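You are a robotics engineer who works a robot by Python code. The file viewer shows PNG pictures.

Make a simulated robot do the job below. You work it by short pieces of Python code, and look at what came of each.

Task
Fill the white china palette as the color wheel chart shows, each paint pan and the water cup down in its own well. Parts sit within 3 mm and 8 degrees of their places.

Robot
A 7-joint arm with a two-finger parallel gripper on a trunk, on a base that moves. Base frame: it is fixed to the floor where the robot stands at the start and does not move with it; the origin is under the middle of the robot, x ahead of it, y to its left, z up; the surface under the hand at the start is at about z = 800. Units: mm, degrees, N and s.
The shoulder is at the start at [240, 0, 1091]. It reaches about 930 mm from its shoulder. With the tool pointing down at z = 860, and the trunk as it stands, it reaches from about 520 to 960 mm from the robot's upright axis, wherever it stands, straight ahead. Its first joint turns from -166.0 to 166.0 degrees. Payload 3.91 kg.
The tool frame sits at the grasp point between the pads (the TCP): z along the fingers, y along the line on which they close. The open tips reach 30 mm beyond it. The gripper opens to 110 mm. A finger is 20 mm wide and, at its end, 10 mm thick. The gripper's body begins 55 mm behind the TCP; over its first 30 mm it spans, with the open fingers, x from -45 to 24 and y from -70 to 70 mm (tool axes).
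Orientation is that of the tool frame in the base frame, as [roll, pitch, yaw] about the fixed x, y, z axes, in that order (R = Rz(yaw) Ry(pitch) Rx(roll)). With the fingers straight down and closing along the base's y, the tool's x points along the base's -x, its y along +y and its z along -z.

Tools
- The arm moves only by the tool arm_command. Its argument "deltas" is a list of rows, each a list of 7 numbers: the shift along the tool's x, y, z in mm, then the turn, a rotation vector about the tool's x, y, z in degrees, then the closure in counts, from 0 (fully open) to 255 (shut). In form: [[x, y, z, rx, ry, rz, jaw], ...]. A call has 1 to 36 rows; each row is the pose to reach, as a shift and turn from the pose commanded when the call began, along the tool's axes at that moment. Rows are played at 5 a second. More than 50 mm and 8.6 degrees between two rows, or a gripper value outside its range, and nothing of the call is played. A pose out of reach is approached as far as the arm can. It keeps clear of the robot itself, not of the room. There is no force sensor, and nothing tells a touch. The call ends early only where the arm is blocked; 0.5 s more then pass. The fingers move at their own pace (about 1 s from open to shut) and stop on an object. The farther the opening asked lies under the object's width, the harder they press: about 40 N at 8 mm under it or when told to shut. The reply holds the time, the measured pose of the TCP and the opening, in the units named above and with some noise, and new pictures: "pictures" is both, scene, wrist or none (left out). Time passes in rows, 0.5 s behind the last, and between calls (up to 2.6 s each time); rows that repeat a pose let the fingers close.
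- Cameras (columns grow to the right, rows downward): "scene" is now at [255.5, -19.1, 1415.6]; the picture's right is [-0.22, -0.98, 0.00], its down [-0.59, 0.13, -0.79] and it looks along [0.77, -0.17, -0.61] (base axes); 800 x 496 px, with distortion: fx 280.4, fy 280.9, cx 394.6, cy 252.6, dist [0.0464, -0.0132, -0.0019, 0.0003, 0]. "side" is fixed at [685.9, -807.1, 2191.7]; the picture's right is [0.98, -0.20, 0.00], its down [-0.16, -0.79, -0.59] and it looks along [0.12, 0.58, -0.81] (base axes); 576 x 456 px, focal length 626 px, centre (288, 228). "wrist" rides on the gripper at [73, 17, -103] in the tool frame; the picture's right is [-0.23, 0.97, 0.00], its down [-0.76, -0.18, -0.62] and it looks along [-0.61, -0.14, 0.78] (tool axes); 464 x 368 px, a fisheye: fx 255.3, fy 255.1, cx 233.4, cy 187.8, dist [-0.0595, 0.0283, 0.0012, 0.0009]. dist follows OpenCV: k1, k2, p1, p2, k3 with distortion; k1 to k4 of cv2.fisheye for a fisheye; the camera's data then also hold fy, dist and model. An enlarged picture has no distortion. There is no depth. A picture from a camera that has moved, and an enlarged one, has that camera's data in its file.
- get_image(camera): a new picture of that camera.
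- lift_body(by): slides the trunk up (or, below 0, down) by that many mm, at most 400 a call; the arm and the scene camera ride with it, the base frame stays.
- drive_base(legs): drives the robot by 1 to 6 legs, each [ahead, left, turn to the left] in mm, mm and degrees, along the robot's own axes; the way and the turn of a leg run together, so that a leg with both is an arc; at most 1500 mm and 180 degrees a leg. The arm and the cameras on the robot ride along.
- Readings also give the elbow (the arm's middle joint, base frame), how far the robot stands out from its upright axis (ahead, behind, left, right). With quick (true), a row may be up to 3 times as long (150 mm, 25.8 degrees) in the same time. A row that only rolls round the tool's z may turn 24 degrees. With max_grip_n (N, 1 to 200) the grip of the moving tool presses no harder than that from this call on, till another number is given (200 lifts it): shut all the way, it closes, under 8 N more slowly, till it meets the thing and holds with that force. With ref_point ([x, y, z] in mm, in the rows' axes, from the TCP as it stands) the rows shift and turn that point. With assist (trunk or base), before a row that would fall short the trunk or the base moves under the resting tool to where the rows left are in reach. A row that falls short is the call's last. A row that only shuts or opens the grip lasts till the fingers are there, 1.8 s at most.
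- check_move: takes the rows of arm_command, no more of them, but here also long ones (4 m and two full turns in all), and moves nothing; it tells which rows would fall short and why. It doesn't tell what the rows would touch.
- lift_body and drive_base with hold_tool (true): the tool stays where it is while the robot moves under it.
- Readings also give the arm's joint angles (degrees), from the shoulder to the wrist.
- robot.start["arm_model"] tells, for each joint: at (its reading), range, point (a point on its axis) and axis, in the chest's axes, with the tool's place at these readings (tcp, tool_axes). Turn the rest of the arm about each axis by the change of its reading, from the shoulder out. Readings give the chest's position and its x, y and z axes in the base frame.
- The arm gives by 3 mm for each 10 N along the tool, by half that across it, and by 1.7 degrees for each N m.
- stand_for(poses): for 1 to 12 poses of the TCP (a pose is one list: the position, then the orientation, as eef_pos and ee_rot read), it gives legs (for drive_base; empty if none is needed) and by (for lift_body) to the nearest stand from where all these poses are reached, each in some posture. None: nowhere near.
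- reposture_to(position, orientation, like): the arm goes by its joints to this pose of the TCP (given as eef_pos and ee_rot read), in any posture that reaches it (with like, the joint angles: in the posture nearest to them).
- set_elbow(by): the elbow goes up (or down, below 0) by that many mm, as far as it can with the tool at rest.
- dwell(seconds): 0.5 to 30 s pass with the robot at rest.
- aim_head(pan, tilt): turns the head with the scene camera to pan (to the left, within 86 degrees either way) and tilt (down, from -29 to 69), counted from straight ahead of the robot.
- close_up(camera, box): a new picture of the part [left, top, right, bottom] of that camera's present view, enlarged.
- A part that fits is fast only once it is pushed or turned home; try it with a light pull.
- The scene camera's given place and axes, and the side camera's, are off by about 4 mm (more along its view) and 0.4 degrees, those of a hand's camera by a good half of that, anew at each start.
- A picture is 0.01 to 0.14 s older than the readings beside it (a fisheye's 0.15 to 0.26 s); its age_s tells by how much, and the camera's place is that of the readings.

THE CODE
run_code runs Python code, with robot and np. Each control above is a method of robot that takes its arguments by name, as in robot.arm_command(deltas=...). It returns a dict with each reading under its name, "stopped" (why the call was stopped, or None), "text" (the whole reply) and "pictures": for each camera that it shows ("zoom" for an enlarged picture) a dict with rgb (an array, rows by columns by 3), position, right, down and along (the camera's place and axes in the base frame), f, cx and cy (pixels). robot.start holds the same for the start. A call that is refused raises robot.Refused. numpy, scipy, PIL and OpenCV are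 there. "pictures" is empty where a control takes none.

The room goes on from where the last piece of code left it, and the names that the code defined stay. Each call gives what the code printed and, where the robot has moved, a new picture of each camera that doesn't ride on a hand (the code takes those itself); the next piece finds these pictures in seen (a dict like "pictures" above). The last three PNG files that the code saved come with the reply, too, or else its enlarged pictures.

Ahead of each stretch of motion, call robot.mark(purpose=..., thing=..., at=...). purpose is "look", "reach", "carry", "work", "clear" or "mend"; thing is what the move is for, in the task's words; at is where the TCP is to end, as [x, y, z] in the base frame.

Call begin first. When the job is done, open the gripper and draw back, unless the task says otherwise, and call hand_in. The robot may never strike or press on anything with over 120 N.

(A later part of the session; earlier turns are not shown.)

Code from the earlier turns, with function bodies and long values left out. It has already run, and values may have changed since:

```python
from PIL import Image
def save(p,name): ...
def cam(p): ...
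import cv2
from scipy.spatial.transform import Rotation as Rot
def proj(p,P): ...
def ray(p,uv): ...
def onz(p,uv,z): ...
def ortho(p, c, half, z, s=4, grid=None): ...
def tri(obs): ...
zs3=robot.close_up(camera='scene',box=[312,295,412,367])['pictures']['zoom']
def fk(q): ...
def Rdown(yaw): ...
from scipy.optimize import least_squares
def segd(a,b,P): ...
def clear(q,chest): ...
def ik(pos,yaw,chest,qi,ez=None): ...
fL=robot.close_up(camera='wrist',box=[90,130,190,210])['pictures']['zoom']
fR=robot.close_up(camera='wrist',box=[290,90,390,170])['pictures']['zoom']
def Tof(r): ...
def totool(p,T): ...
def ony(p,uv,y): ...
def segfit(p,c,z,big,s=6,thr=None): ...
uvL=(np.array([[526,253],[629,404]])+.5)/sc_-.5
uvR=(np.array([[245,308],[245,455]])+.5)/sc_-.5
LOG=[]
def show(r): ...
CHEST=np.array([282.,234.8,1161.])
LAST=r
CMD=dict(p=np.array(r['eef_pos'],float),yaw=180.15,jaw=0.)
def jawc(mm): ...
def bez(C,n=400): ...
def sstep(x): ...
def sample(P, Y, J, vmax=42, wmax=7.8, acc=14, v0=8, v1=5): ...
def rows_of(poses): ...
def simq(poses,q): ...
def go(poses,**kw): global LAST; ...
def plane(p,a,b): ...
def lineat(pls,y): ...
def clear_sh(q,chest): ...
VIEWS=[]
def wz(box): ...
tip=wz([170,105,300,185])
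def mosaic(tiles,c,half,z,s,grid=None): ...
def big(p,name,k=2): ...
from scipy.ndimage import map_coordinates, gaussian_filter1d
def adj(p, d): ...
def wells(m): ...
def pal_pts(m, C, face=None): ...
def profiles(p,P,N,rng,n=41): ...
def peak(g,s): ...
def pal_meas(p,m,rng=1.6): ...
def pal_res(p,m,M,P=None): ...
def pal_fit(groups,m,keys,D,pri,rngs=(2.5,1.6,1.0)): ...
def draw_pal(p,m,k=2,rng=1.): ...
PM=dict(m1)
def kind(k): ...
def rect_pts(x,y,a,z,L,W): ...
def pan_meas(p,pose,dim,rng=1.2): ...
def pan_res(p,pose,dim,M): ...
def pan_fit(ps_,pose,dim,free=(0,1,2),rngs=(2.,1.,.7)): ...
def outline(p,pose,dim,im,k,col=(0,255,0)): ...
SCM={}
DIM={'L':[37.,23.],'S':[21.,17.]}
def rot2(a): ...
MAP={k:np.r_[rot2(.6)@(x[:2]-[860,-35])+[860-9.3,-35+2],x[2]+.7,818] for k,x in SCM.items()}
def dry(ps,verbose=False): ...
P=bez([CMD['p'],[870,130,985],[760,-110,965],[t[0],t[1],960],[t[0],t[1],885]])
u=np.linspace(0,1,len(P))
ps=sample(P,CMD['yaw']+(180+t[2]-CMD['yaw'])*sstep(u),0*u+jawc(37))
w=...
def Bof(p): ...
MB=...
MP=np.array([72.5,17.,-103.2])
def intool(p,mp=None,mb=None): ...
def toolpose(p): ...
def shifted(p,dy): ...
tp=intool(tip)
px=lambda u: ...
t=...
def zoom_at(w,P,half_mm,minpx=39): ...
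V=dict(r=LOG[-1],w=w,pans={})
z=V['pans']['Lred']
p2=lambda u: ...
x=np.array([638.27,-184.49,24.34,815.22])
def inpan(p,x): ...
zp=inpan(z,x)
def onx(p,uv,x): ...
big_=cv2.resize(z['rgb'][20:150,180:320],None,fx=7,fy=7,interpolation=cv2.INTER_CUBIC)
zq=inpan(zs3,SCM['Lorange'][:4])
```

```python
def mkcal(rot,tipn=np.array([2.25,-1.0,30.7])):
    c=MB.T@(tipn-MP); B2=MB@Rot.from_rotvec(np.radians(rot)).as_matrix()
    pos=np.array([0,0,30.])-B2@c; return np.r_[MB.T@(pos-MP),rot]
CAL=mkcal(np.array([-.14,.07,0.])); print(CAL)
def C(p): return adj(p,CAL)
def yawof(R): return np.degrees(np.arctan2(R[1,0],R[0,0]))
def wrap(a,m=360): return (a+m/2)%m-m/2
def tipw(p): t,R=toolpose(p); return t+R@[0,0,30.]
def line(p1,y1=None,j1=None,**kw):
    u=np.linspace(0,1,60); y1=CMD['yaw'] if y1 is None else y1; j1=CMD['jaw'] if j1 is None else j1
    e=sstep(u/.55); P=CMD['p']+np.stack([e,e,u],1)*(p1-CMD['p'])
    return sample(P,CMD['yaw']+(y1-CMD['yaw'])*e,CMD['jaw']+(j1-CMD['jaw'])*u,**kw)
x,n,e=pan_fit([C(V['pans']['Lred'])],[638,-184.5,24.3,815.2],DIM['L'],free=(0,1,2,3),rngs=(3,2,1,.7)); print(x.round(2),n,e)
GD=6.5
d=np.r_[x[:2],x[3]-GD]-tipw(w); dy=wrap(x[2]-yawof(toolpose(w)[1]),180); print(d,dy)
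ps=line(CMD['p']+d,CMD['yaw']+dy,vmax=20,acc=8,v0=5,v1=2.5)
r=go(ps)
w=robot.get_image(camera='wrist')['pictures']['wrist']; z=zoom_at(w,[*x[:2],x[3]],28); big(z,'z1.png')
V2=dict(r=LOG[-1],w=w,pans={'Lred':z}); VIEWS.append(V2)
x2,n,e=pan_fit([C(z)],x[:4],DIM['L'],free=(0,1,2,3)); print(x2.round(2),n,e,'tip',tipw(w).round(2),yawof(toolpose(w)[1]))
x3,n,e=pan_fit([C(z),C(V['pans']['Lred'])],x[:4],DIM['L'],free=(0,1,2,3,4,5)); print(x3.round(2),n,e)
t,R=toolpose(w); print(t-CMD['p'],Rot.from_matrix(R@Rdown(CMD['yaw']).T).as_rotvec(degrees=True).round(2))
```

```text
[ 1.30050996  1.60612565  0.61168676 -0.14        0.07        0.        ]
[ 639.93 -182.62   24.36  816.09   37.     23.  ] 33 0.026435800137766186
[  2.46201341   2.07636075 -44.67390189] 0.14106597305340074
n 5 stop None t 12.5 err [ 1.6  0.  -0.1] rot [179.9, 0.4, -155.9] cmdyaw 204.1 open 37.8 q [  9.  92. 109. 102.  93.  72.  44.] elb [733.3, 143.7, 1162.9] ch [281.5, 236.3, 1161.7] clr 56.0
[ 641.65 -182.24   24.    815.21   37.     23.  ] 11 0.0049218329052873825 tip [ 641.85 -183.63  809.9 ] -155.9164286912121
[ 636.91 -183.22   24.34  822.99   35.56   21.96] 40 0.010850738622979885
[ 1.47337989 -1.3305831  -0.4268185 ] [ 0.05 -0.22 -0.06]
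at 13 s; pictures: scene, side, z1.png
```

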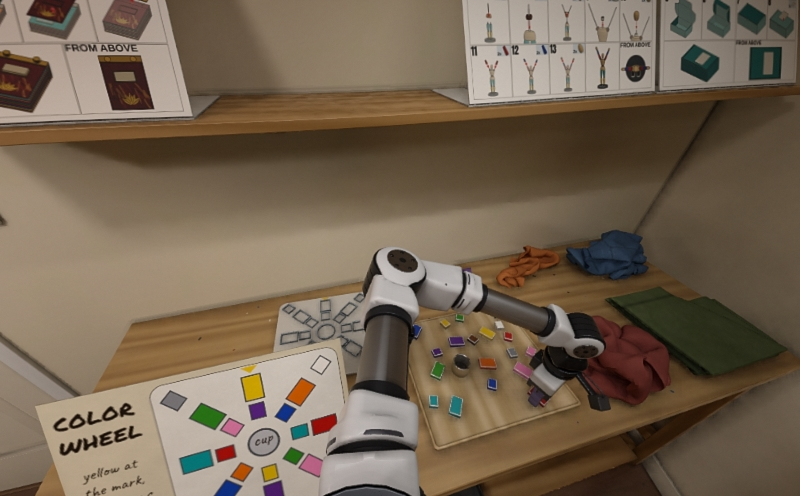

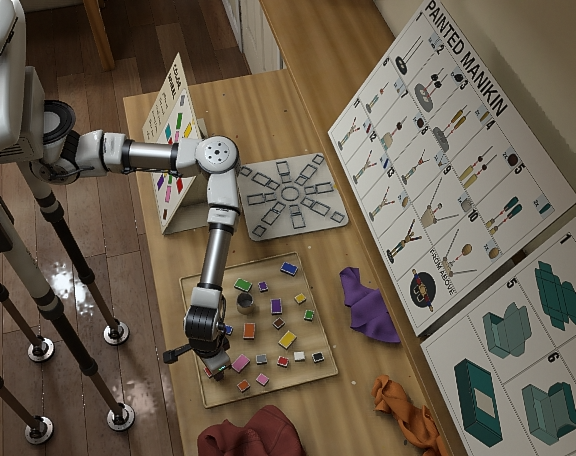

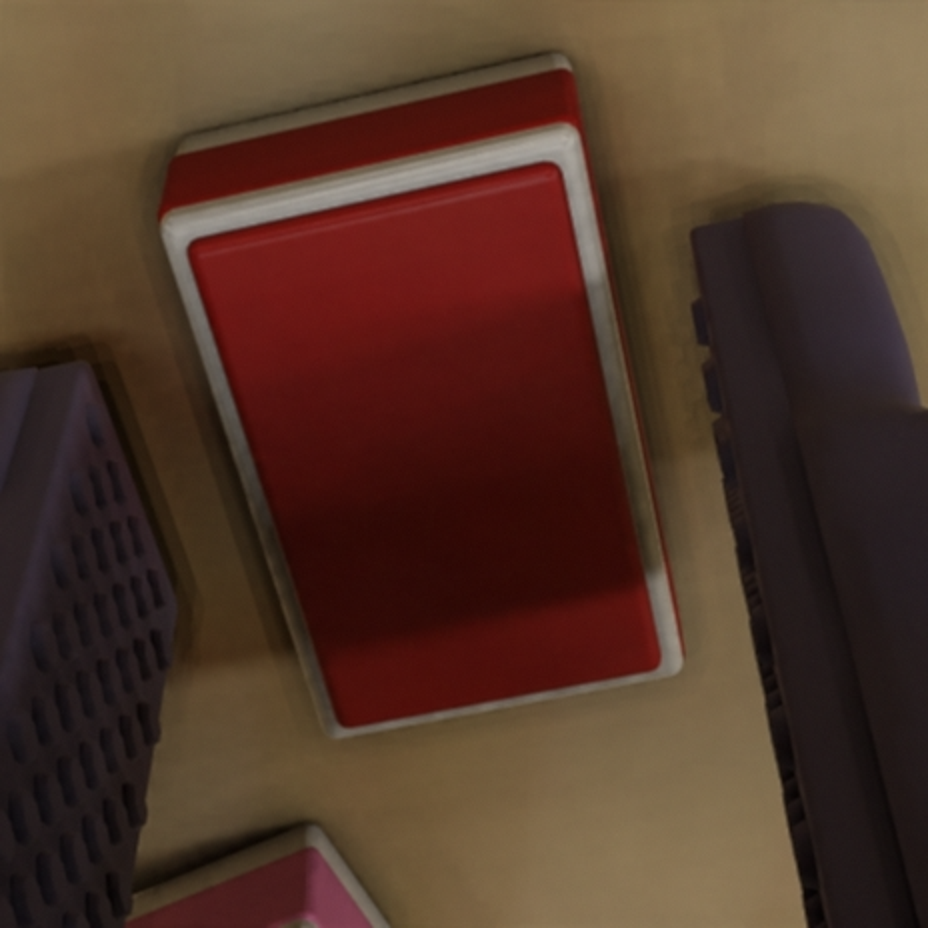

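```python
def chroma(c): return (c+3)/np.linalg.norm(c+3,axis=-1,keepdims=True)
def pan_meas(p,pose,dim,rng=1.2):
    P,N=rect_pts(*pose,*dim); n=int(2*(rng+.9)/.08)|1
    uv,n2,sc,s,prof,ins=profiles(p,P,N,rng+.9,n)
    Pi,_=rect_pts(*pose,dim[0]*.5,dim[1]*.5); ui=proj(p,Pi).astype(np.float32)
    col=np.median(cv2.remap(p['_f'],ui[None,:,0],ui[None,:,1],cv2.INTER_LINEAR)[0],0)
    rel=col/np.array([1,.96,.88]); wv=np.maximum(1.02-rel/rel.max(),0); wv/=wv.sum()
    f=prof@wv; g=gaussian_filter1d(f,2.2,axis=1,order=1,mode='nearest'); g[:,np.abs(s)>rng]=-1e3
    # take the innermost strong rise
    mx=g.max(1,keepdims=True); loc=(g>=np.roll(g,1,1))&(g>=np.roll(g,-1,1))&(g>.55*mx); first=loc.argmax(1)
    g2=np.where(np.abs(np.arange(n)[None]-first[:,None])<=1,g,-1e3)
    i,d,st=peak(g2,s); r=np.arange(len(P)); li=prof[r,np.clip(i+6,0,n-1)]; dk=prof[r,np.clip(i-9,0,n-1)]; dk2=prof[r,np.clip(i-3,0,n-1)]
    ok=ins&(np.abs(d)<rng-.12)&((li-dk2)@wv>7)&(li@wv>1.12*(dk2@wv))&(np.linalg.norm(chroma(dk)-chroma(col),axis=1)<(.25 if col.max()>45 else .6))&(li[:,1]>.8*li[:,2])&(li[:,1]>.6*li[:,0])
    return dict(uv=uv+n2*(d*sc)[:,None],n2=n2,sc=sc,ok=ok)
za_,zb_=C(V['pans']['Lred']),C(z)
for pp in (za_,zb_):
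    x2,n,e=pan_fit([pp],x[:4],DIM['L'],free=(0,1,2,3)); print(x2.round(2),n,e)
    x2,n,e=pan_fit([pp],x[:4],DIM['L'],free=(0,1,2,4,5)); print(x2.round(2),n,e)
def draw_pan(p,x,k=2):
    im=cv2.resize(p['rgb'],None,fx=k,fy=k,interpolation=cv2.INTER_CUBIC); M=pan_meas(p,x[:4],x[4:],.7)
    for u,o in zip(proj(p,rect_pts(*x)[0]),M['ok']):
        if np.all(np.abs(u)<3000): cv2.circle(im,tuple(int(round(a)) for a in (u+.5)*k-.5),2,(0,255,0) if o else (0,255,255),-1)
    return im
Image.fromarray(draw_pan(zb_,x2)).save('z1.png')
for L in LOG[-3:]:
    q=np.array(L['joint angles']); t,R,_,_=fk(q); print((t+CHEST-L['cmd']['p']).round(1),(np.array(L['eef_pos'])-L['cmd']['p']).round(1))
```

```text
[ 639.99 -182.59   24.4   815.95   37.     23.  ] 36 0.03297950638078238
[ 639.93 -182.61   24.4   816.09   37.03   22.89] 36 0.0030006458613901442
[ 641.34 -182.32   24.05  815.6    37.     23.  ] 36 0.045848403581544905
[ 641.06 -182.37   24.06  816.09   36.94   22.73] 36 0.004373162442699483
[ 0.2 -1.1 -0.1] [ 0.  -0.4 -1.4]
[-0.6 -0.7 -0.6] [-0.5 -0.3 -0.2]
[ 0.9 -1.7 -0. ] [ 1.6  0.  -0.1]
at 13 s; pictures: z1.png
```

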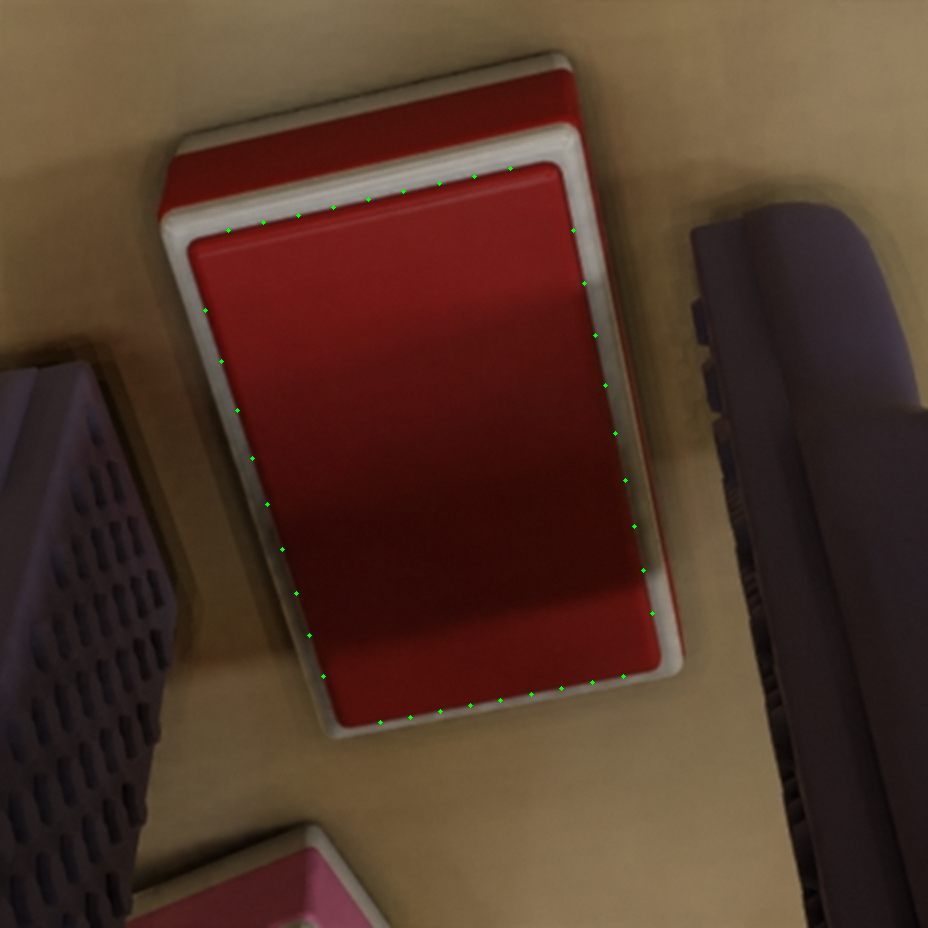

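```python
wb=robot.get_image(camera='wrist')['pictures']['wrist']; zb=zoom_at(wb,[*x[:2],x[3]],28)
print(w['position'],wb['position'],z['position'],w['age_s'],wb['age_s'],z['age_s'],zb['age_s'])
x2,n,e=pan_fit([C(zb)],x[:4],DIM['L'],free=(0,1,2,3)); print(x2.round(2),n,e,'tip',tipw(wb).round(2),yawof(toolpose(wb)[1]))
t,R=toolpose(wb); print(t-CMD['p'],Rot.from_matrix(R@Rdown(CMD['yaw']).T).as_rotvec(degrees=True).round(2))
for pp in (z,zb):
    pt=C(intool(pp)); 
    xx,n,e=pan_fit([pt],[0,0,0,24],DIM['L'],free=(0,1,2,3),rngs=(2.5,1,.7)); print(xx.round(2),n,e)
```

```text
[ 568.2 -197.8  942.8] [ 568.2 -197.8  942.8] [ 568.2 -197.8  942.8] 0.223 0.223 0.223 0.223
[ 641.34 -182.32   24.05  815.59   37.     23.  ] 36 0.04535327564505856 tip [ 641.85 -183.63  809.9 ] -155.9164286912121
[ 1.47337989 -1.3305831  -0.4268185 ] [ 0.05 -0.22 -0.06]
[-2.100e-01  1.370e+00  2.000e-02  2.453e+01  3.700e+01  2.300e+01] 36 0.03517206971903162
[-2.100e-01  1.370e+00  3.000e-02  2.453e+01  3.700e+01  2.300e+01] 36 0.03490175607741771
at 13 s; pictures: 063_zoom.png
```

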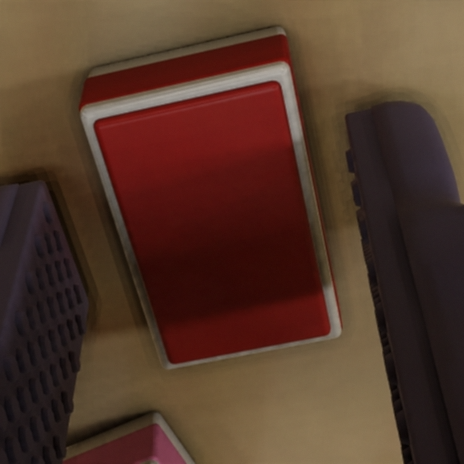

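```python
p1=CMD['p']+Rdown(CMD['yaw'])@[0,0.8,0.6]
r=go([(p1,CMD['yaw'],255.)],max_grip_n=20)
w=robot.get_image(camera='wrist')['pictures']['wrist']; z=zoom_at(w,tipw(w)+[0,0,6],28)
x2,n,e=pan_fit([C(z)],x[:4],DIM['L'],free=(0,1,2,3),rngs=(2.5,1,.7)); print(x2.round(2),n,e,'tip',tipw(w).round(2),yawof(toolpose(w)[1]))
t,R=toolpose(w); print(t-CMD['p'],Rot.from_matrix(R@Rdown(CMD['yaw']).T).as_rotvec(degrees=True).round(2))
np.set_printoptions(suppress=True)
pt=C(intool(z)); xx,n,e=pan_fit([pt],[0,0,0,24],DIM['L'],free=(0,1,2,3),rngs=(2,1,.7)); print(xx.round(2),n,e)
Image.fromarray(draw_pan(pt,xx)).save('z1.png')
```

```text
n 1 stop None t 13.6 err [ 1.1 -1.6 -0.1] rot [179.8, 0.0, -155.9] cmdyaw 204.1 open 25.1 q [  9.  92. 109. 102.  92.  72.  44.] elb [732.4, 145.1, 1158.9] ch [281.5, 236.4, 1161.7] clr 55.0
[ 640.48 -182.14   24.32  818.71   37.     23.  ] 32 0.03125475849229561 tip [ 640.25 -182.2   808.04] -155.93530542323728
[ 0.36442457 -0.69090891 -1.68447854] [ 0.15  0.08 -0.08]
[ 0.44 -0.18 -0.17 20.48 37.   23.  ] 12 0.04347476632016184
at 14 s; pictures: scene, side, z1.png
```

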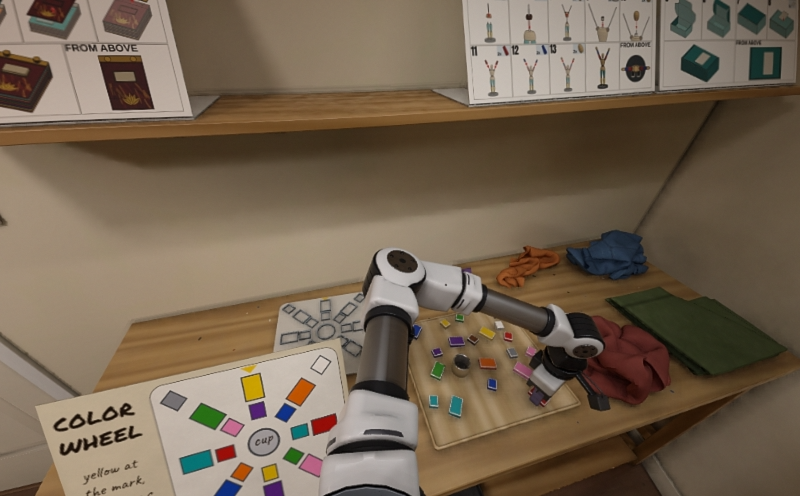

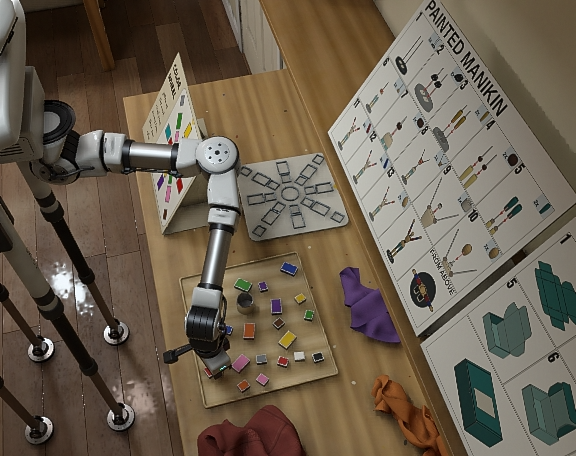

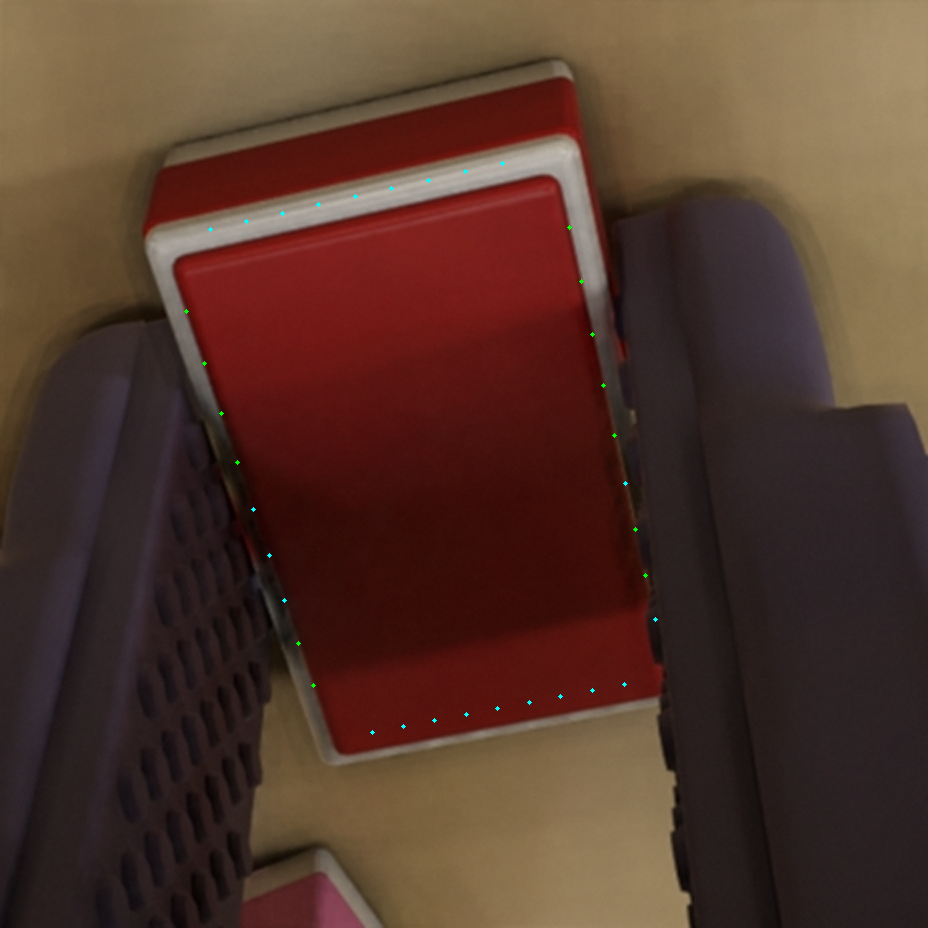

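```python
xx,n,e=pan_fit([pt],[-0.3,0,0,19.5],DIM['L'],free=(0,1,2,3),rngs=(1.2,1,.7)); print(xx.round(2),n,e)
Image.fromarray(draw_pan(pt,xx)).save('z1.png')
x2,n,e=pan_fit([C(z)],[640.48,-182.14,24.32,818.71],DIM['L'],free=(0,1,2,4,5),rngs=(1,.7)); print(x2.round(2),n,e)
print(LAST['text'])
```

```text
[-0.25 -0.01 -0.27 19.37 37.   23.  ] 32 0.033951597276232544
[ 640.48 -182.15   24.24  818.71   37.05   22.75] 32 0.0081276448120473
time: 13.6
eef_pos: [641.0, -183.2, 839.6]
ee_rot: [179.8, 0.0, -155.9]
opening: 25.1
joint angles: [9.0, 91.6, 108.6, 102.3, 92.3, 71.6, 44.5]
elbow: [732.4, 145.1, 1158.9]
joints allow a turn about the tool's z of: [120.0, -230.0]
trunk travel left (down, up): [-675.0, 8.0]
robot x, y, heading: [144.5, 233.8, 0.3]
stands out: [654.0, 340.0, 340.0, 480.0]
chest position: [281.5, 236.4, 1161.7]
chest axes: [[1.0, 0.0016, 0.0], [-0.0016, 1.0, 0.0], [0.0, 0.0, 1.0]]
head pan, tilt: [-12.5, 37.5]
at 14 s; pictures: z1.png
```

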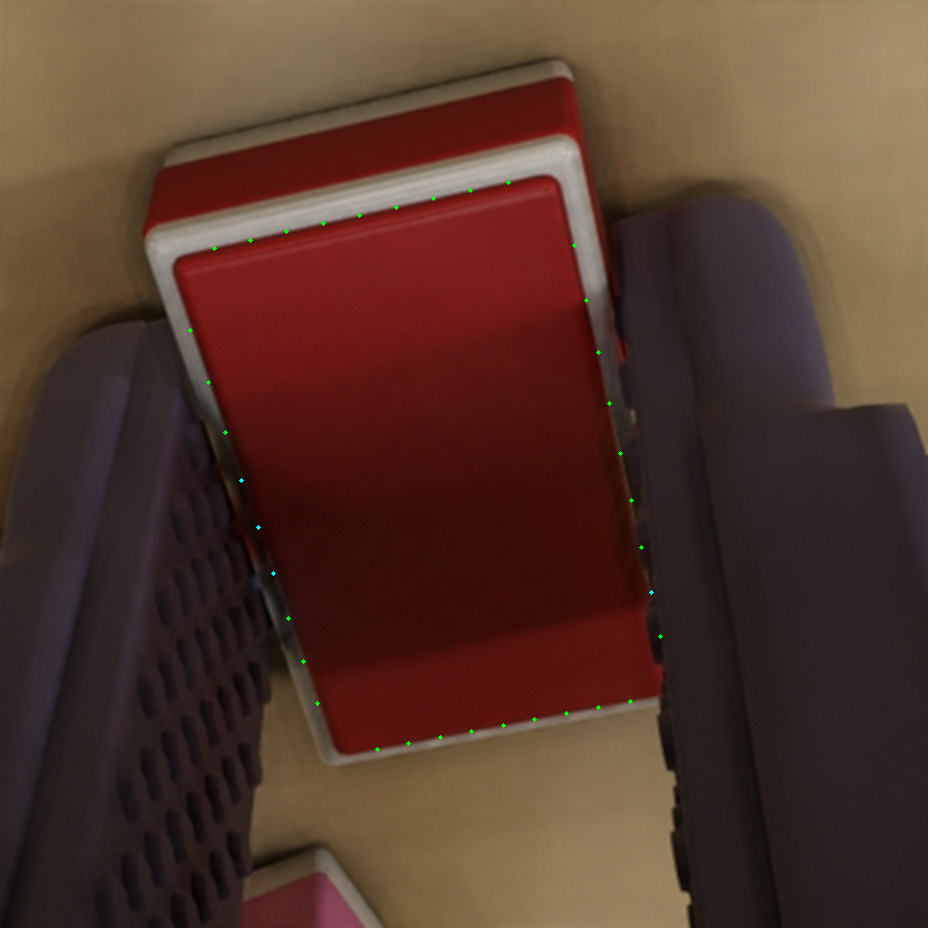

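```python
robot.mark(purpose='mend',thing='large red paint pan',at=[float(v) for v in CMD['p']+[0,0,4.1]])
p0=CMD['p'].copy(); y0=CMD['yaw']; p1=p0+[0,0,4.1]
r=go([(p0,y0,jawc(33)),(p1,y0,jawc(33)),(p1,y0,jawc(33)),(p1,y0,255.)])
def incmd(p):
    # the wrist picture, placed by the commanded pose
    q=C(intool(p)); R=Rdown(CMD['yaw']); q['position']=CMD['p']+R@q['position']
    for k in('right','down','along'): q[k]=R@q[k]
    return q
def held(kd,show_=None,z0=23.5):
    z=wz([193,112,271,190]) if kd!='L' else wz([181,103,281,195]); pt=C(intool(z)); best=None
    for x0 in (0,-1.5,1.5):
        xx,n,e=pan_fit([pt],[x0,0,0,z0],DIM[kd],free=(0,1,2,3),rngs=(1.3,1,.7))
        if best is None or n>best[1]: best=(xx,n,e)
    if show_: Image.fromarray(draw_pan(pt,best[0])).save(show_)
    return best
xx,n,e=held('L','z1.png'); print(xx.round(2),n,e)
```

```text
n 4 stop None t 16.4 err [ 2.   0.7 -1.4] rot [179.9, 0.1, -155.9] cmdyaw 204.1 open 25.1 q [  9.  92. 108. 103.  92.  72.  44.] elb [732.9, 148.6, 1163.1] ch [281.4, 236.4, 1161.7] clr 56.0
[ 0.7   0.03  0.05 23.63 37.   23.  ] 32 0.03563228366101028
at 16 s; pictures: scene, side, z1.png
```

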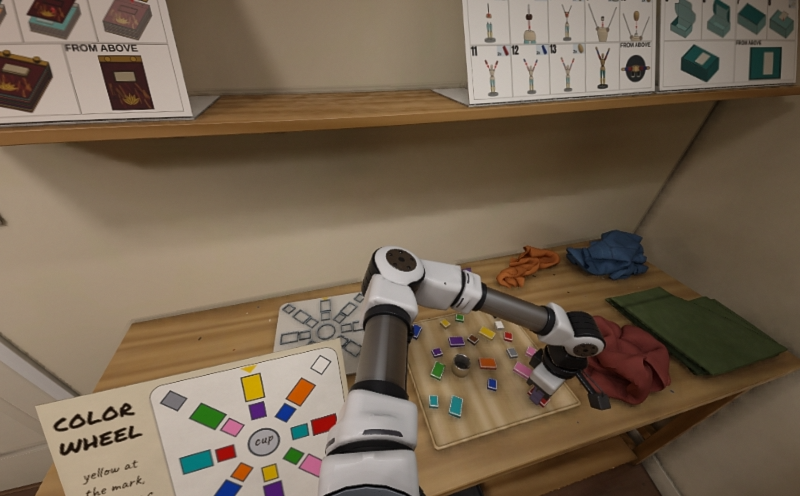

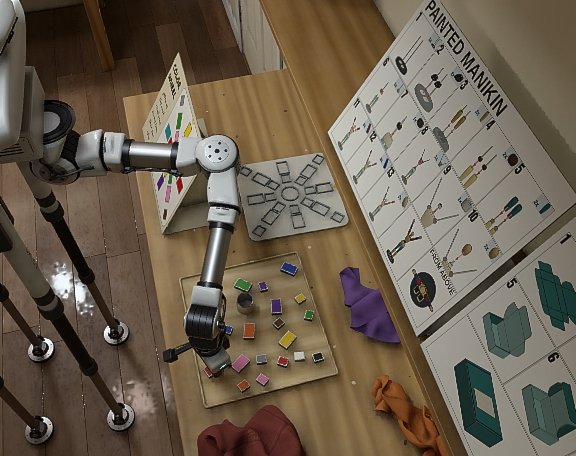

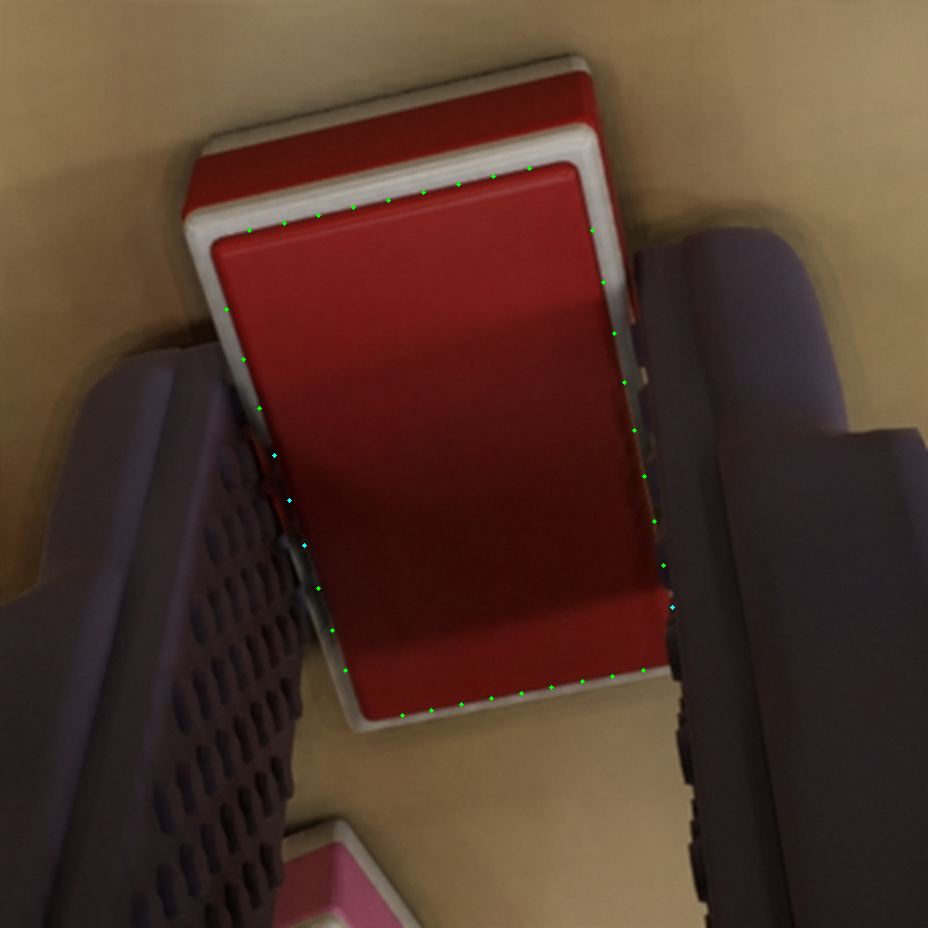

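```python
WELL=dict(Lyellow=('L',0),Spurple=('S',0),Lgreen=('L',1),Spink=('S',1),gray=('C',1),Lteal=('L',2),Sred=('S',2),Lblue=('L',3),Sorange=('S',3),black=('C',3),
          Lpurple=('L',4),Syellow=('S',4),Lpink=('L',5),Sgreen=('S',5),brown=('C',5),Lred=('L',6),Steal=('S',6),Lorange=('L',7),Sblue=('S',7),white=('C',7))
BODY={'L':[40.,26.],'S':[24.,20.]}
def wellof(k,m=None):
    for nm,i,c,th,L,W in wells(m or PM):
        if (nm,i)==WELL[k]: return c,th
PM0=dict(PM); PM['zf']=813.; PM['x']+=1.5; PM['y']+=0.5
for k in MAP: MAP[k]=MAP[k]+[2.3,2.0,0,2.0]
CUP=np.array([733.,-32.])
def corners(c,a,L,W): return np.array(c)+np.array([[L,W],[-L,W],[-L,-W],[L,-W]])/2@rot2(a).T
def dense(Pq,n=12): return np.vstack([a+(b-a)*np.linspace(0,1,n)[:,None] for a,b in zip(Pq,np.roll(Pq,-1,0))])
def rectd(P,c,a,L,W):
    d=np.abs((P-c)@rot2(a))-[L/2,W/2]; return (np.linalg.norm(np.maximum(d,0),axis=1)+np.minimum(d.max(1),0)).min()
def fingers(c,a,op,th=11): return np.vstack([dense(corners(np.array(c)+rot2(a)@[0,s*(op/2+th/2)],a,20,th)) for s in(-1,1)])
for k,x in MAP.items():
    F=fingers(x[:2],x[2],BODY[kind(k)][1]+11)
    ds={j:rectd(F,y[:2],y[2],*BODY[kind(j)]) for j,y in MAP.items() if j!=k}
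    ds['cup']=np.linalg.norm(fingers(x[:2],x[2],BODY[kind(k)][1]+11,17)-CUP,axis=1).min()-22
    print(k,{j:round(d,1) for j,d in ds.items() if d<12})
def arc(p0,y0,j0,p1,y1,j1,zc=912,via=None,up=16,dn=16,jspan=(0.1,0.7),**kw):
    p0=np.array(p0,float);p1=np.array(p1,float)
    H=bez([p0[:2]]+([np.array(via,float)] if via is not None else [])+[p1[:2]],300)
    s=np.r_[0,np.cumsum(np.linalg.norm(np.diff(H,axis=0),axis=1))]; L=s[-1]
    za=min(p0[2]+up,zc); zb=min(p1[2]+dn,zc); b=min(90,L/2)
    S=bez([[0,za],[0,zc],[b,zc]],80); E=bez([[L-b,zc],[L,zc],[L,zb]],80)
    SZ=np.vstack([np.c_[np.zeros(15),np.linspace(p0[2],za,15)],S,np.c_[np.linspace(b,L-b,80),np.full(80,zc)],E,np.c_[np.full(15,L),np.linspace(zb,p1[2],15)]])
    P=np.c_[np.interp(SZ[:,0],s,H[:,0]),np.interp(SZ[:,0],s,H[:,1]),SZ[:,1]]
    l=np.r_[0,np.cumsum(np.linalg.norm(np.diff(P,axis=0),axis=1))]; u=np.clip((l-l[14]-4)/(l[-15]-l[14]-12),0,1); u=.6*u+.4*sstep(u)
    return sample(P,y0+(y1-y0)*u,j0+(j1-j0)*np.clip((u-jspan[0])/(jspan[1]-jspan[0]),0,1),**kw)
def viafor(a,b):
    # keep the hand round the chart's right edge
    a=np.array(a[:2]);b=np.array(b[:2]); lo,hi=(a,b) if a[1]<b[1] else (b,a)
    H=bez([lo,hi],100); near=H[(H[:,1]>170)]
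    if len(near)==0 or near[:,0].min()>800: return None
    return [max(hi[0],830),max(lo[1]+40,70)]
PLAN=[('Lred',204,270),('Lorange',256,315),('Lblue',322,315),('Sblue',332,315),('Lteal',329,270),('Steal',344,270),('Sred',331,270),('white',353,315),('black',366,315),('Lgreen',322,225),('Lpink',218,225),('Sorange',206,315),('Spink',312,225),('gray',177,225),('Sgreen',244,225),('Lpurple',262,180),('Syellow',205,180),('brown',213,225),('Lyellow',220,180),('Spurple',274,180)]
q,e=ik(CMD['p']+[0,0,45],CMD['yaw'],CHEST,np.array(LAST['joint angles']),160); print(q.round(),fk(q)[2][3]+CHEST)
cur=(CMD['p']+[0,0,45],CMD['yaw'])
for k,ya,yb in PLAN:
    pk=np.r_[MAP[k][:2],843.5]; pl=np.r_[wellof(k)[0],851]; out=[]
    if k!='Lred':
        ps=arc(*cur,0,pk,ya,0,via=viafor(cur[0],pk)); Q=simq(ps,q); q=Q[-1]; out+=[len(ps),min(clear(a,CHEST).min() for a in Q),q.round()]; cur=(pk,ya)
    ps=arc(*cur,0,pl,yb,0,via=viafor(cur[0],pl)); Q=simq(ps,q); q=Q[-1]; cur=(pl,yb)
    print(k,*out,'|',len(ps),min(clear(a,CHEST).min() for a in Q),q.round(),round(fk(q)[2][3][2]+CHEST[2]))
```

```text
Lblue {}
Syellow {'Sgreen': np.float64(8.3)}
Sgreen {}
black {}
white {'Lyellow': np.float64(9.2)}
Lyellow {'white': np.float64(7.0), 'brown': np.float64(6.1)}
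Lpurple {}
brown {'Lyellow': np.float64(4.8), 'Lpurple': np.float64(0.8)}
Sred {'white': np.float64(7.9), 'Lyellow': np.float64(7.0)}
Spurple {'Lgreen': np.float64(1.1)}
gray {'Spink': np.float64(8.9)}
Spink {'Sorange': np.float64(3.8)}
Lgreen {'cup': np.float64(4.4)}
Lorange {'Sblue': np.float64(10.6)}
Lpink {}
Sorange {'Lpink': np.float64(6.1)}
Sblue {}
Steal {'Lteal': np.float64(9.0)}
Lteal {'Steal': np.float64(9.2)}
Lred {}
[ 20. 120. 130. 105.  63.  48.  52.] [ 675.97797953   97.54202981 1321.        ]
Lred | 16 107.0 [-27. 113. 136.  91.  59.  48.  49.] 1281
Lorange 14 114.0 [  8. 116. 134. 103.  66.  45.  13.] | 15 102.0 [-22. 109. 140.  72.  49.  54.  18.] 1251
Lblue 11 109.0 [ -6. 119. 145.  96.  52.  41. -19.] | 13 66.0 [-51. 117. 134. 103.  65.  45.  15.] 1301
Sblue 17 73.0 [  7. 117. 132. 113.  74.  43. -74.] | 16 80.0 [-34. 105. 127.  80.  65.  58.  11.] 1235
Lteal 15 84.0 [-10. 117. 128. 130.  90.  45. -80.] | 18 41.0 [-54. 102. 120.  85.  74.  62.  66.] 1218
Steal 16 51.0 [-18. 119. 129. 132.  91.  43. -88.] | 14 61.0 [-40. 103. 120.  91.  76.  61.  46.] 1224
Sred 16 69.0 [ 15. 101. 124.  75.  69.  62. -52.] | 19 46.0 [-51. 102. 120.  88.  75.  61.  60.] 1220
white 19 55.0 [ 16. 100. 126.  67.  65.  62. -66.] | 16 39.0 [-21.  96. 121.  58.  67.  68.  15.] 1180
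black 15 48.0 [ 20.  96. 126.  52.  61.  66. -70.] | 20 28.0 [-64. 112. 126. 108.  76.  50.  14.] 1278
Lgreen 15 36.0 [-16. 113. 126. 118.  82.  48. -53.] | 17 28.0 [-43.  95. 116.  67.  75.  69. 115.] 1178
Lpink 20 37.0 [ 10.  99. 116.  95.  82.  64.  41.] | 16 51.0 [-46. 105. 118. 107.  82.  59.  80.] 1237
Sorange 17 60.0 [ 17.  96. 114.  84.  81.  67.  56.] | 20 63.0 [-51. 109. 125.  98.  73.  54.  10.] 1257
Spink 19 74.0 [ 19. 100. 122.  78.  71.  62. -41.] | 20 35.0 [-46.  97. 116.  78.  77.  67. 107.] 1191
gray 19 44.0 [  8.  95. 112.  87.  83.  68.  90.] | 21 11.0 [-38.  91. 114.  48.  73.  73. 127.] 1152
Sgreen 18 19.0 [ -1.  96. 117.  75.  76.  66.  47.] | 14 48.0 [-47. 103. 118. 100.  81.  61.  87.] 1226
Lpurple 13 56.0 [ -9. 103. 119.  97.  79.  60.  16.] | 15 28.0 [-58. 104. 117. 112.  86.  60. 131.] 1232
Syellow 14 36.0 [ -9.  97. 115.  84.  80.  66.  84.] | 14 34.0 [-54. 102. 116. 103.  83.  62. 135.] 1219
brown 15 43.0 [ -3.  98. 116.  91.  81.  64.  64.] | 12 43.0 [-44. 107. 119. 114.  85.  57.  70.] 1248
Lyellow 13 48.0 [  4.  97. 115.  81.  79.  66.  59.] | 17 20.0 [-35.  92. 112.  61.  77.  72. 156.] 1161
Spurple 17 28.0 [-17. 107. 122. 108.  81.  56.   3.] | 17 30.0 [-41.  95. 113.  75.  78.  69. 149.] 1178
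at 16 s; pictures: none, as the robot has not moved
```

```python
c,th=wellof('Lred')
robot.mark(purpose='carry',thing='large red paint pan',at=[float(c[0]),float(c[1]),851.])
r=go(line(CMD['p']+[0,0,40],vmax=20,acc=10,v0=6,v1=8))
r=robot.set_elbow(by=140); show(r); LAST=r
def settle(ps,n=2): return ps+[ps[-1]]*n
ps=settle(arc(CMD['p'],CMD['yaw'],255,np.r_[c,863.],th,255,up=2,dn=8))
if dry(ps)>35:
    r=go(ps)
    w=robot.get_image(camera='wrist')['pictures']['wrist']; big(w,'z1.png')
    xx,n,e=held('L','z2.png'); print(xx.round(2),n,e)
```

```text
n 4 stop None t 17.7 err [ 0.8  0.3 -0.9] rot [179.9, 0.1, -155.9] cmdyaw 204.1 open 25.1 q [  8.  95. 105. 104.  88.  74.  45.] elb [733.7, 151.7, 1183.5] ch [281.5, 236.3, 1161.6] clr 67.0
{'stopped': None, 'time': 19.1, 'eef_pos': [640.9, -181.6, 883.1], 'ee_rot': [179.9, 0.1, -155.9], 'opening': 25.1, 'joint angles': [22.1, 120.7, 132.1, 104.2, 61.1, 46.9, 53.3], 'elbow': [672.0, 93.3, 1320.2], 'robot x, y, heading': [144.5, 233.9, 0.3], 'chest position': [281.2, 236.4, 1158.5]}
dry: n 18 chart 113.0 shelf 91 qend [-28. 115. 135.  91.  58.  49.  48.] every row is in reach
n 18 stop None t 22.8 err [ 1.2 -0.6 -1.4] rot [-179.9, 0.4, -89.5] cmdyaw 270.5 open 25.1 q [-36. 103. 118.  91.  76.  63.  41.] elb [686.0, 418.7, 1224.5] ch [282.0, 237.2, 1161.0] clr 68.0
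[ 0.76  0.04  0.14 23.72 37.   23.  ] 35 0.06118628604377199
at 23 s; pictures: scene, side, z1.png, z2.png
```

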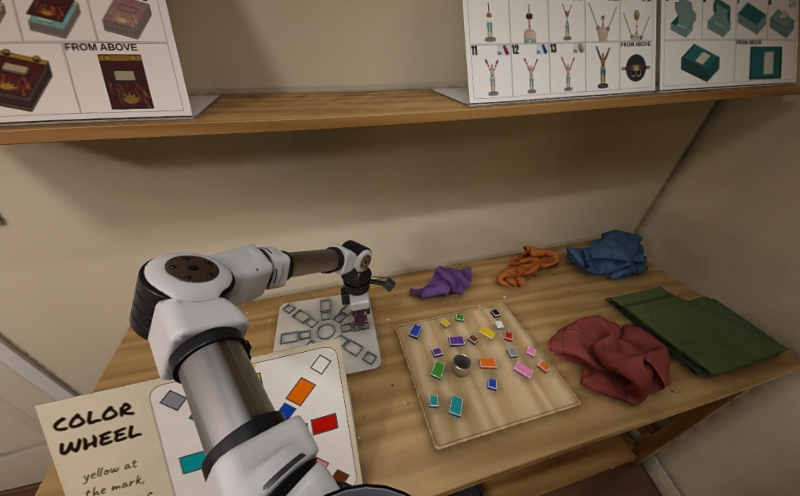

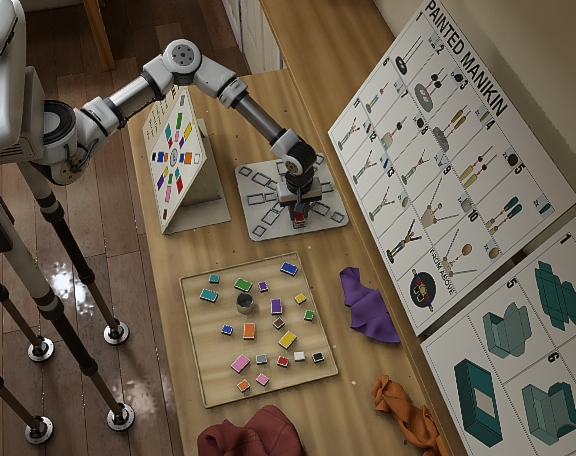

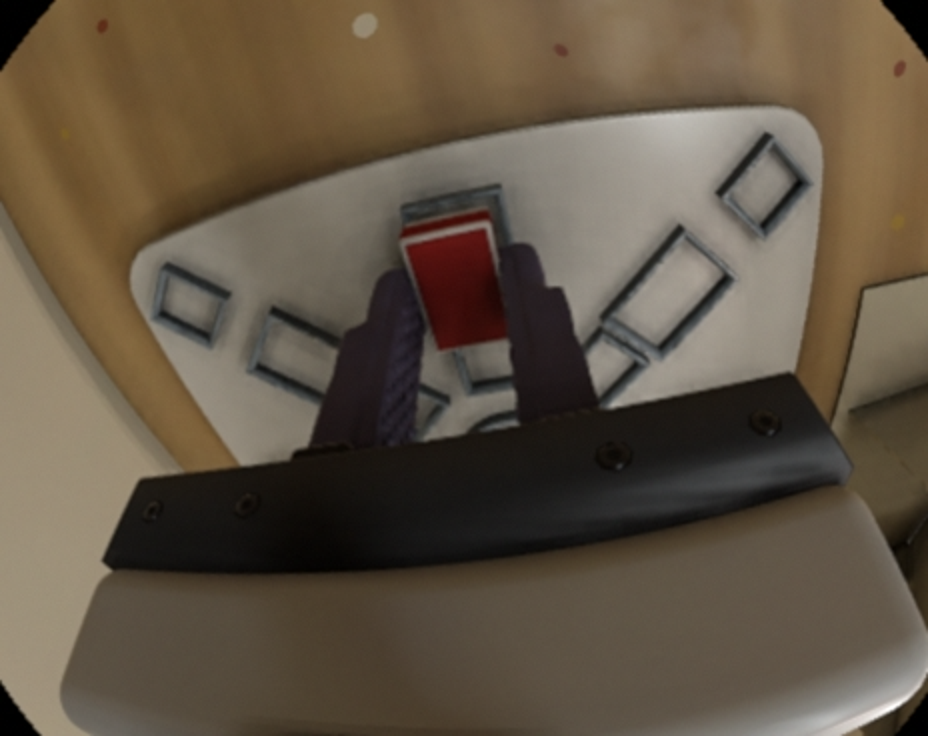

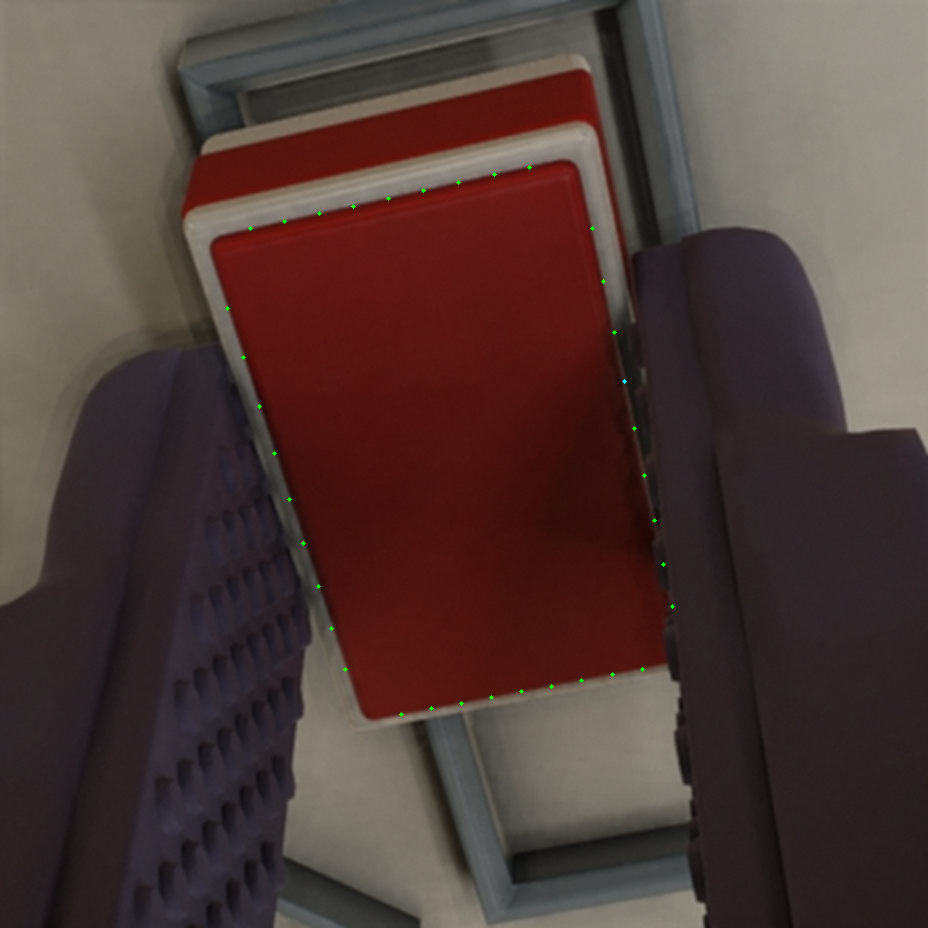

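```python
TB=([55,90,185,200],[150,60,290,200],[270,50,420,200])
def pal_local(tl,m0,rngs=(3.5,2.,1.2,.8),tiltsig=.3,verbose=True):
    # pose of the palette (shift, yaw, tilt) seen from the commanded pose
    G=[incmd(t) for t in tl]; piv=CMD['p']+[0,0,-45]
    def cams(v):
        R=Rot.from_rotvec(np.radians(v[3:])).as_matrix(); out=[]
        for p in G:
            q=dict(p); q['position']=piv+v[:3]+R@(p['position']-piv)
            for k in('right','down','along'): q[k]=R@p[k]
            out.append(q)
        return out
    for p in G: p['_f']=p['rgb'].astype(np.float32)
    v=np.zeros(6)
    for rg in rngs:
        Ms=[pal_meas(p,m0,rg) for p in cams(v)]; P=pal_pts(m0,None,Ms[0]['face'])[0]
        for M in Ms:
            M['ok']&=~np.isin(M['ID'],FILLED_ID()); M['w']=1/np.sqrt(1+(np.linalg.norm(P[:,:2]-piv[:2],axis=1)/70)**2)
        f=lambda v:np.concatenate([pal_res(p,m0,M,P)*M['w'][M['ok']]/.1 for p,M in zip(cams(v),Ms)]+[v/[3,3,3,tiltsig,tiltsig,1]])
        s=least_squares(f,v,loss='cauchy',f_scale=max(1,rg*2)); v=s.x
    n=len(s.fun)-6; e=np.median(np.abs(s.fun))*.1; cov=np.linalg.inv(s.jac.T@s.jac)
    if verbose: print('palette: hand off by',v.round(2),'n',n,'med',round(e,3),'sd',np.sqrt(np.diag(cov)).round(2))
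    return v,cams(v),piv,n,e
FILLED=[]
def FILLED_ID(): 
    W=[(a,b) for a,b,*_ in wells(PM)]; return [W.index(WELL[k]) for k in FILLED if k in WELL and False]
tl=[wz(b) for b in TB]
v,cs,piv,n,e=pal_local(tl,PM)
Image.fromarray(np.hstack([draw_pal(p,PM,1) for p in cs])).save('z1.png')
mm,DD=pal_fit([cs],PM,['r1','r2','Ls','Ws','Ll','Wl','t','h','ch'],np.zeros((1,6)),np.array([[2,2,2,.3,.3,.3]]),rngs=(1.,.8)); print({k:round(float(a),2) for k,a in mm.items()},DD.round(2))
```

```text
palette: hand off by [ 1.55 -1.37  2.81  0.36 -0.02  0.06] n 221 med 0.037 sd [0.04 0.04 0.04 0.04 0.04 0.03]
n 228 med 0.03836333484681923
{'x': 926.43, 'y': 303.02, 'a': 0.45, 'zf': 813.0, 'h': 5.27, 'r1': 57.82, 'r2': 99.63, 'r3': 155.33, 'Ls': 31.45, 'Ws': 27.29, 'Ll': 47.35, 'Wl': 33.25, 't': 3.43, 'ch': 1.85, 'Ro': 26.47, 'tc': 4.11} [[-0.02 -0.03 -0.09  0.03  0.   -0.01]]
at 23 s; pictures: z1.png
```

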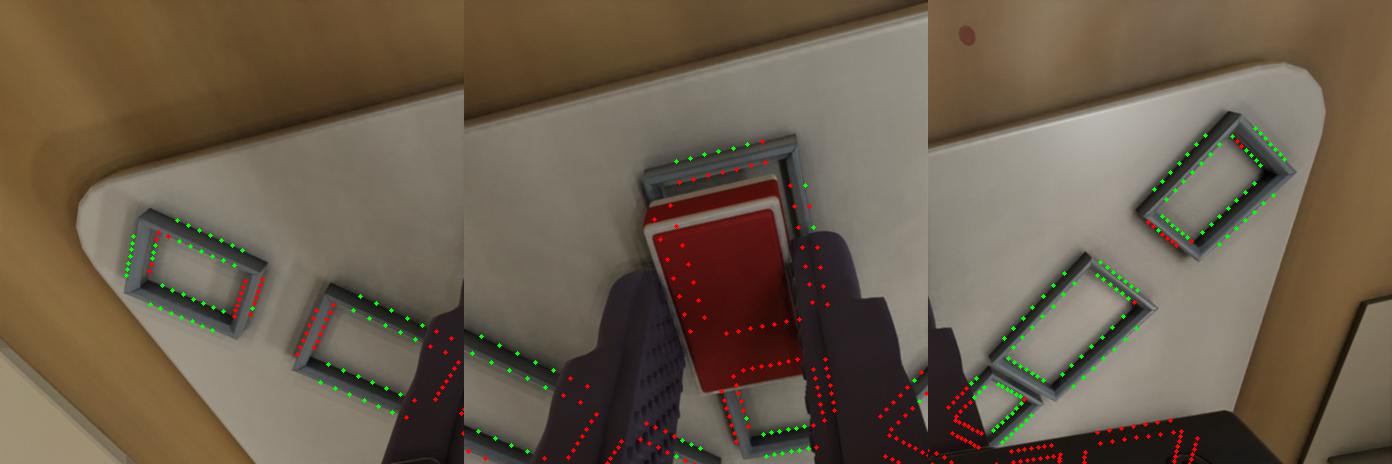

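```python
PM.update(r1=58.,r2=100.,r3=156.,Ls=31.4,Ws=27.35,Ll=47.4,Wl=33.35,t=3.3,h=5.45,ch=1.9,Ro=26.6,tc=4.1,zf=809.5,x=925.,y=304.)
HP=14.
def panworld(xx,v,piv):
    # bottom centre and yaw of the held pan in the palette's frame
    R=Rot.from_rotvec(np.radians(v[3:])).as_matrix(); Rt=Rdown(CMD['yaw'])
    P=CMD['p']+Rt@[xx[0],xx[1],xx[3]+HP]; ax=R@Rt@[np.cos(np.radians(xx[2])),np.sin(np.radians(xx[2])),0]
    return piv+v[:3]+R@(P-piv), np.degrees(np.arctan2(ax[1],ax[0]))
def offs(k,xx,v,piv):
    c,th=wellof(k); P,a=panworld(xx,v,piv); return np.r_[c,PM['zf']]-P, wrap(th-a,180)
v,cs,piv,n,e=pal_local(tl,PM)
d,da=offs('Lred',xx,v,piv); print(d.round(2),round(da,2))
ps=settle(line(CMD['p']+d+[0,0,-0.5],CMD['yaw']+da,vmax=5,acc=3,v0=3,v1=2))
r=go(ps)
xx2,n,e=held('L','z2.png'); print(xx2.round(2),n,e)
tl2=[wz(b) for b in TB]; v2,cs2,piv2,n,e=pal_local(tl2,PM); print(offs('Lred',xx2,v2,piv2))
```

```text
palette: hand off by [ 0.05 -1.25  0.02  0.4  -0.04  0.03] n 228 med 0.034 sd [0.05 0.04 0.04 0.04 0.04 0.03]
[ -1.44   2.61 -15.8 ] 0.1
n 7 stop None t 24.3 err [0.7 0.8 0.6] rot [179.8, -0.3, -89.6] cmdyaw 270.6 open 25.1 q [-36. 101. 118.  90.  77.  62.  42.] elb [683.6, 424.8, 1213.7] ch [282.1, 236.9, 1160.9] clr 59.0
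[ 0.81  0.09  0.   23.62 37.   23.  ] 33 0.04084791968215608
palette: hand off by [-0.58 -0.92  2.77 -0.25  0.01 -0.13] n 205 med 0.049 sd [0.04 0.04 0.04 0.05 0.04 0.03]
(array([ 0.67683631, -0.35963615, -2.34849386]), np.float64(0.027713141759647897))
at 24 s; pictures: scene, side, z2.png
```

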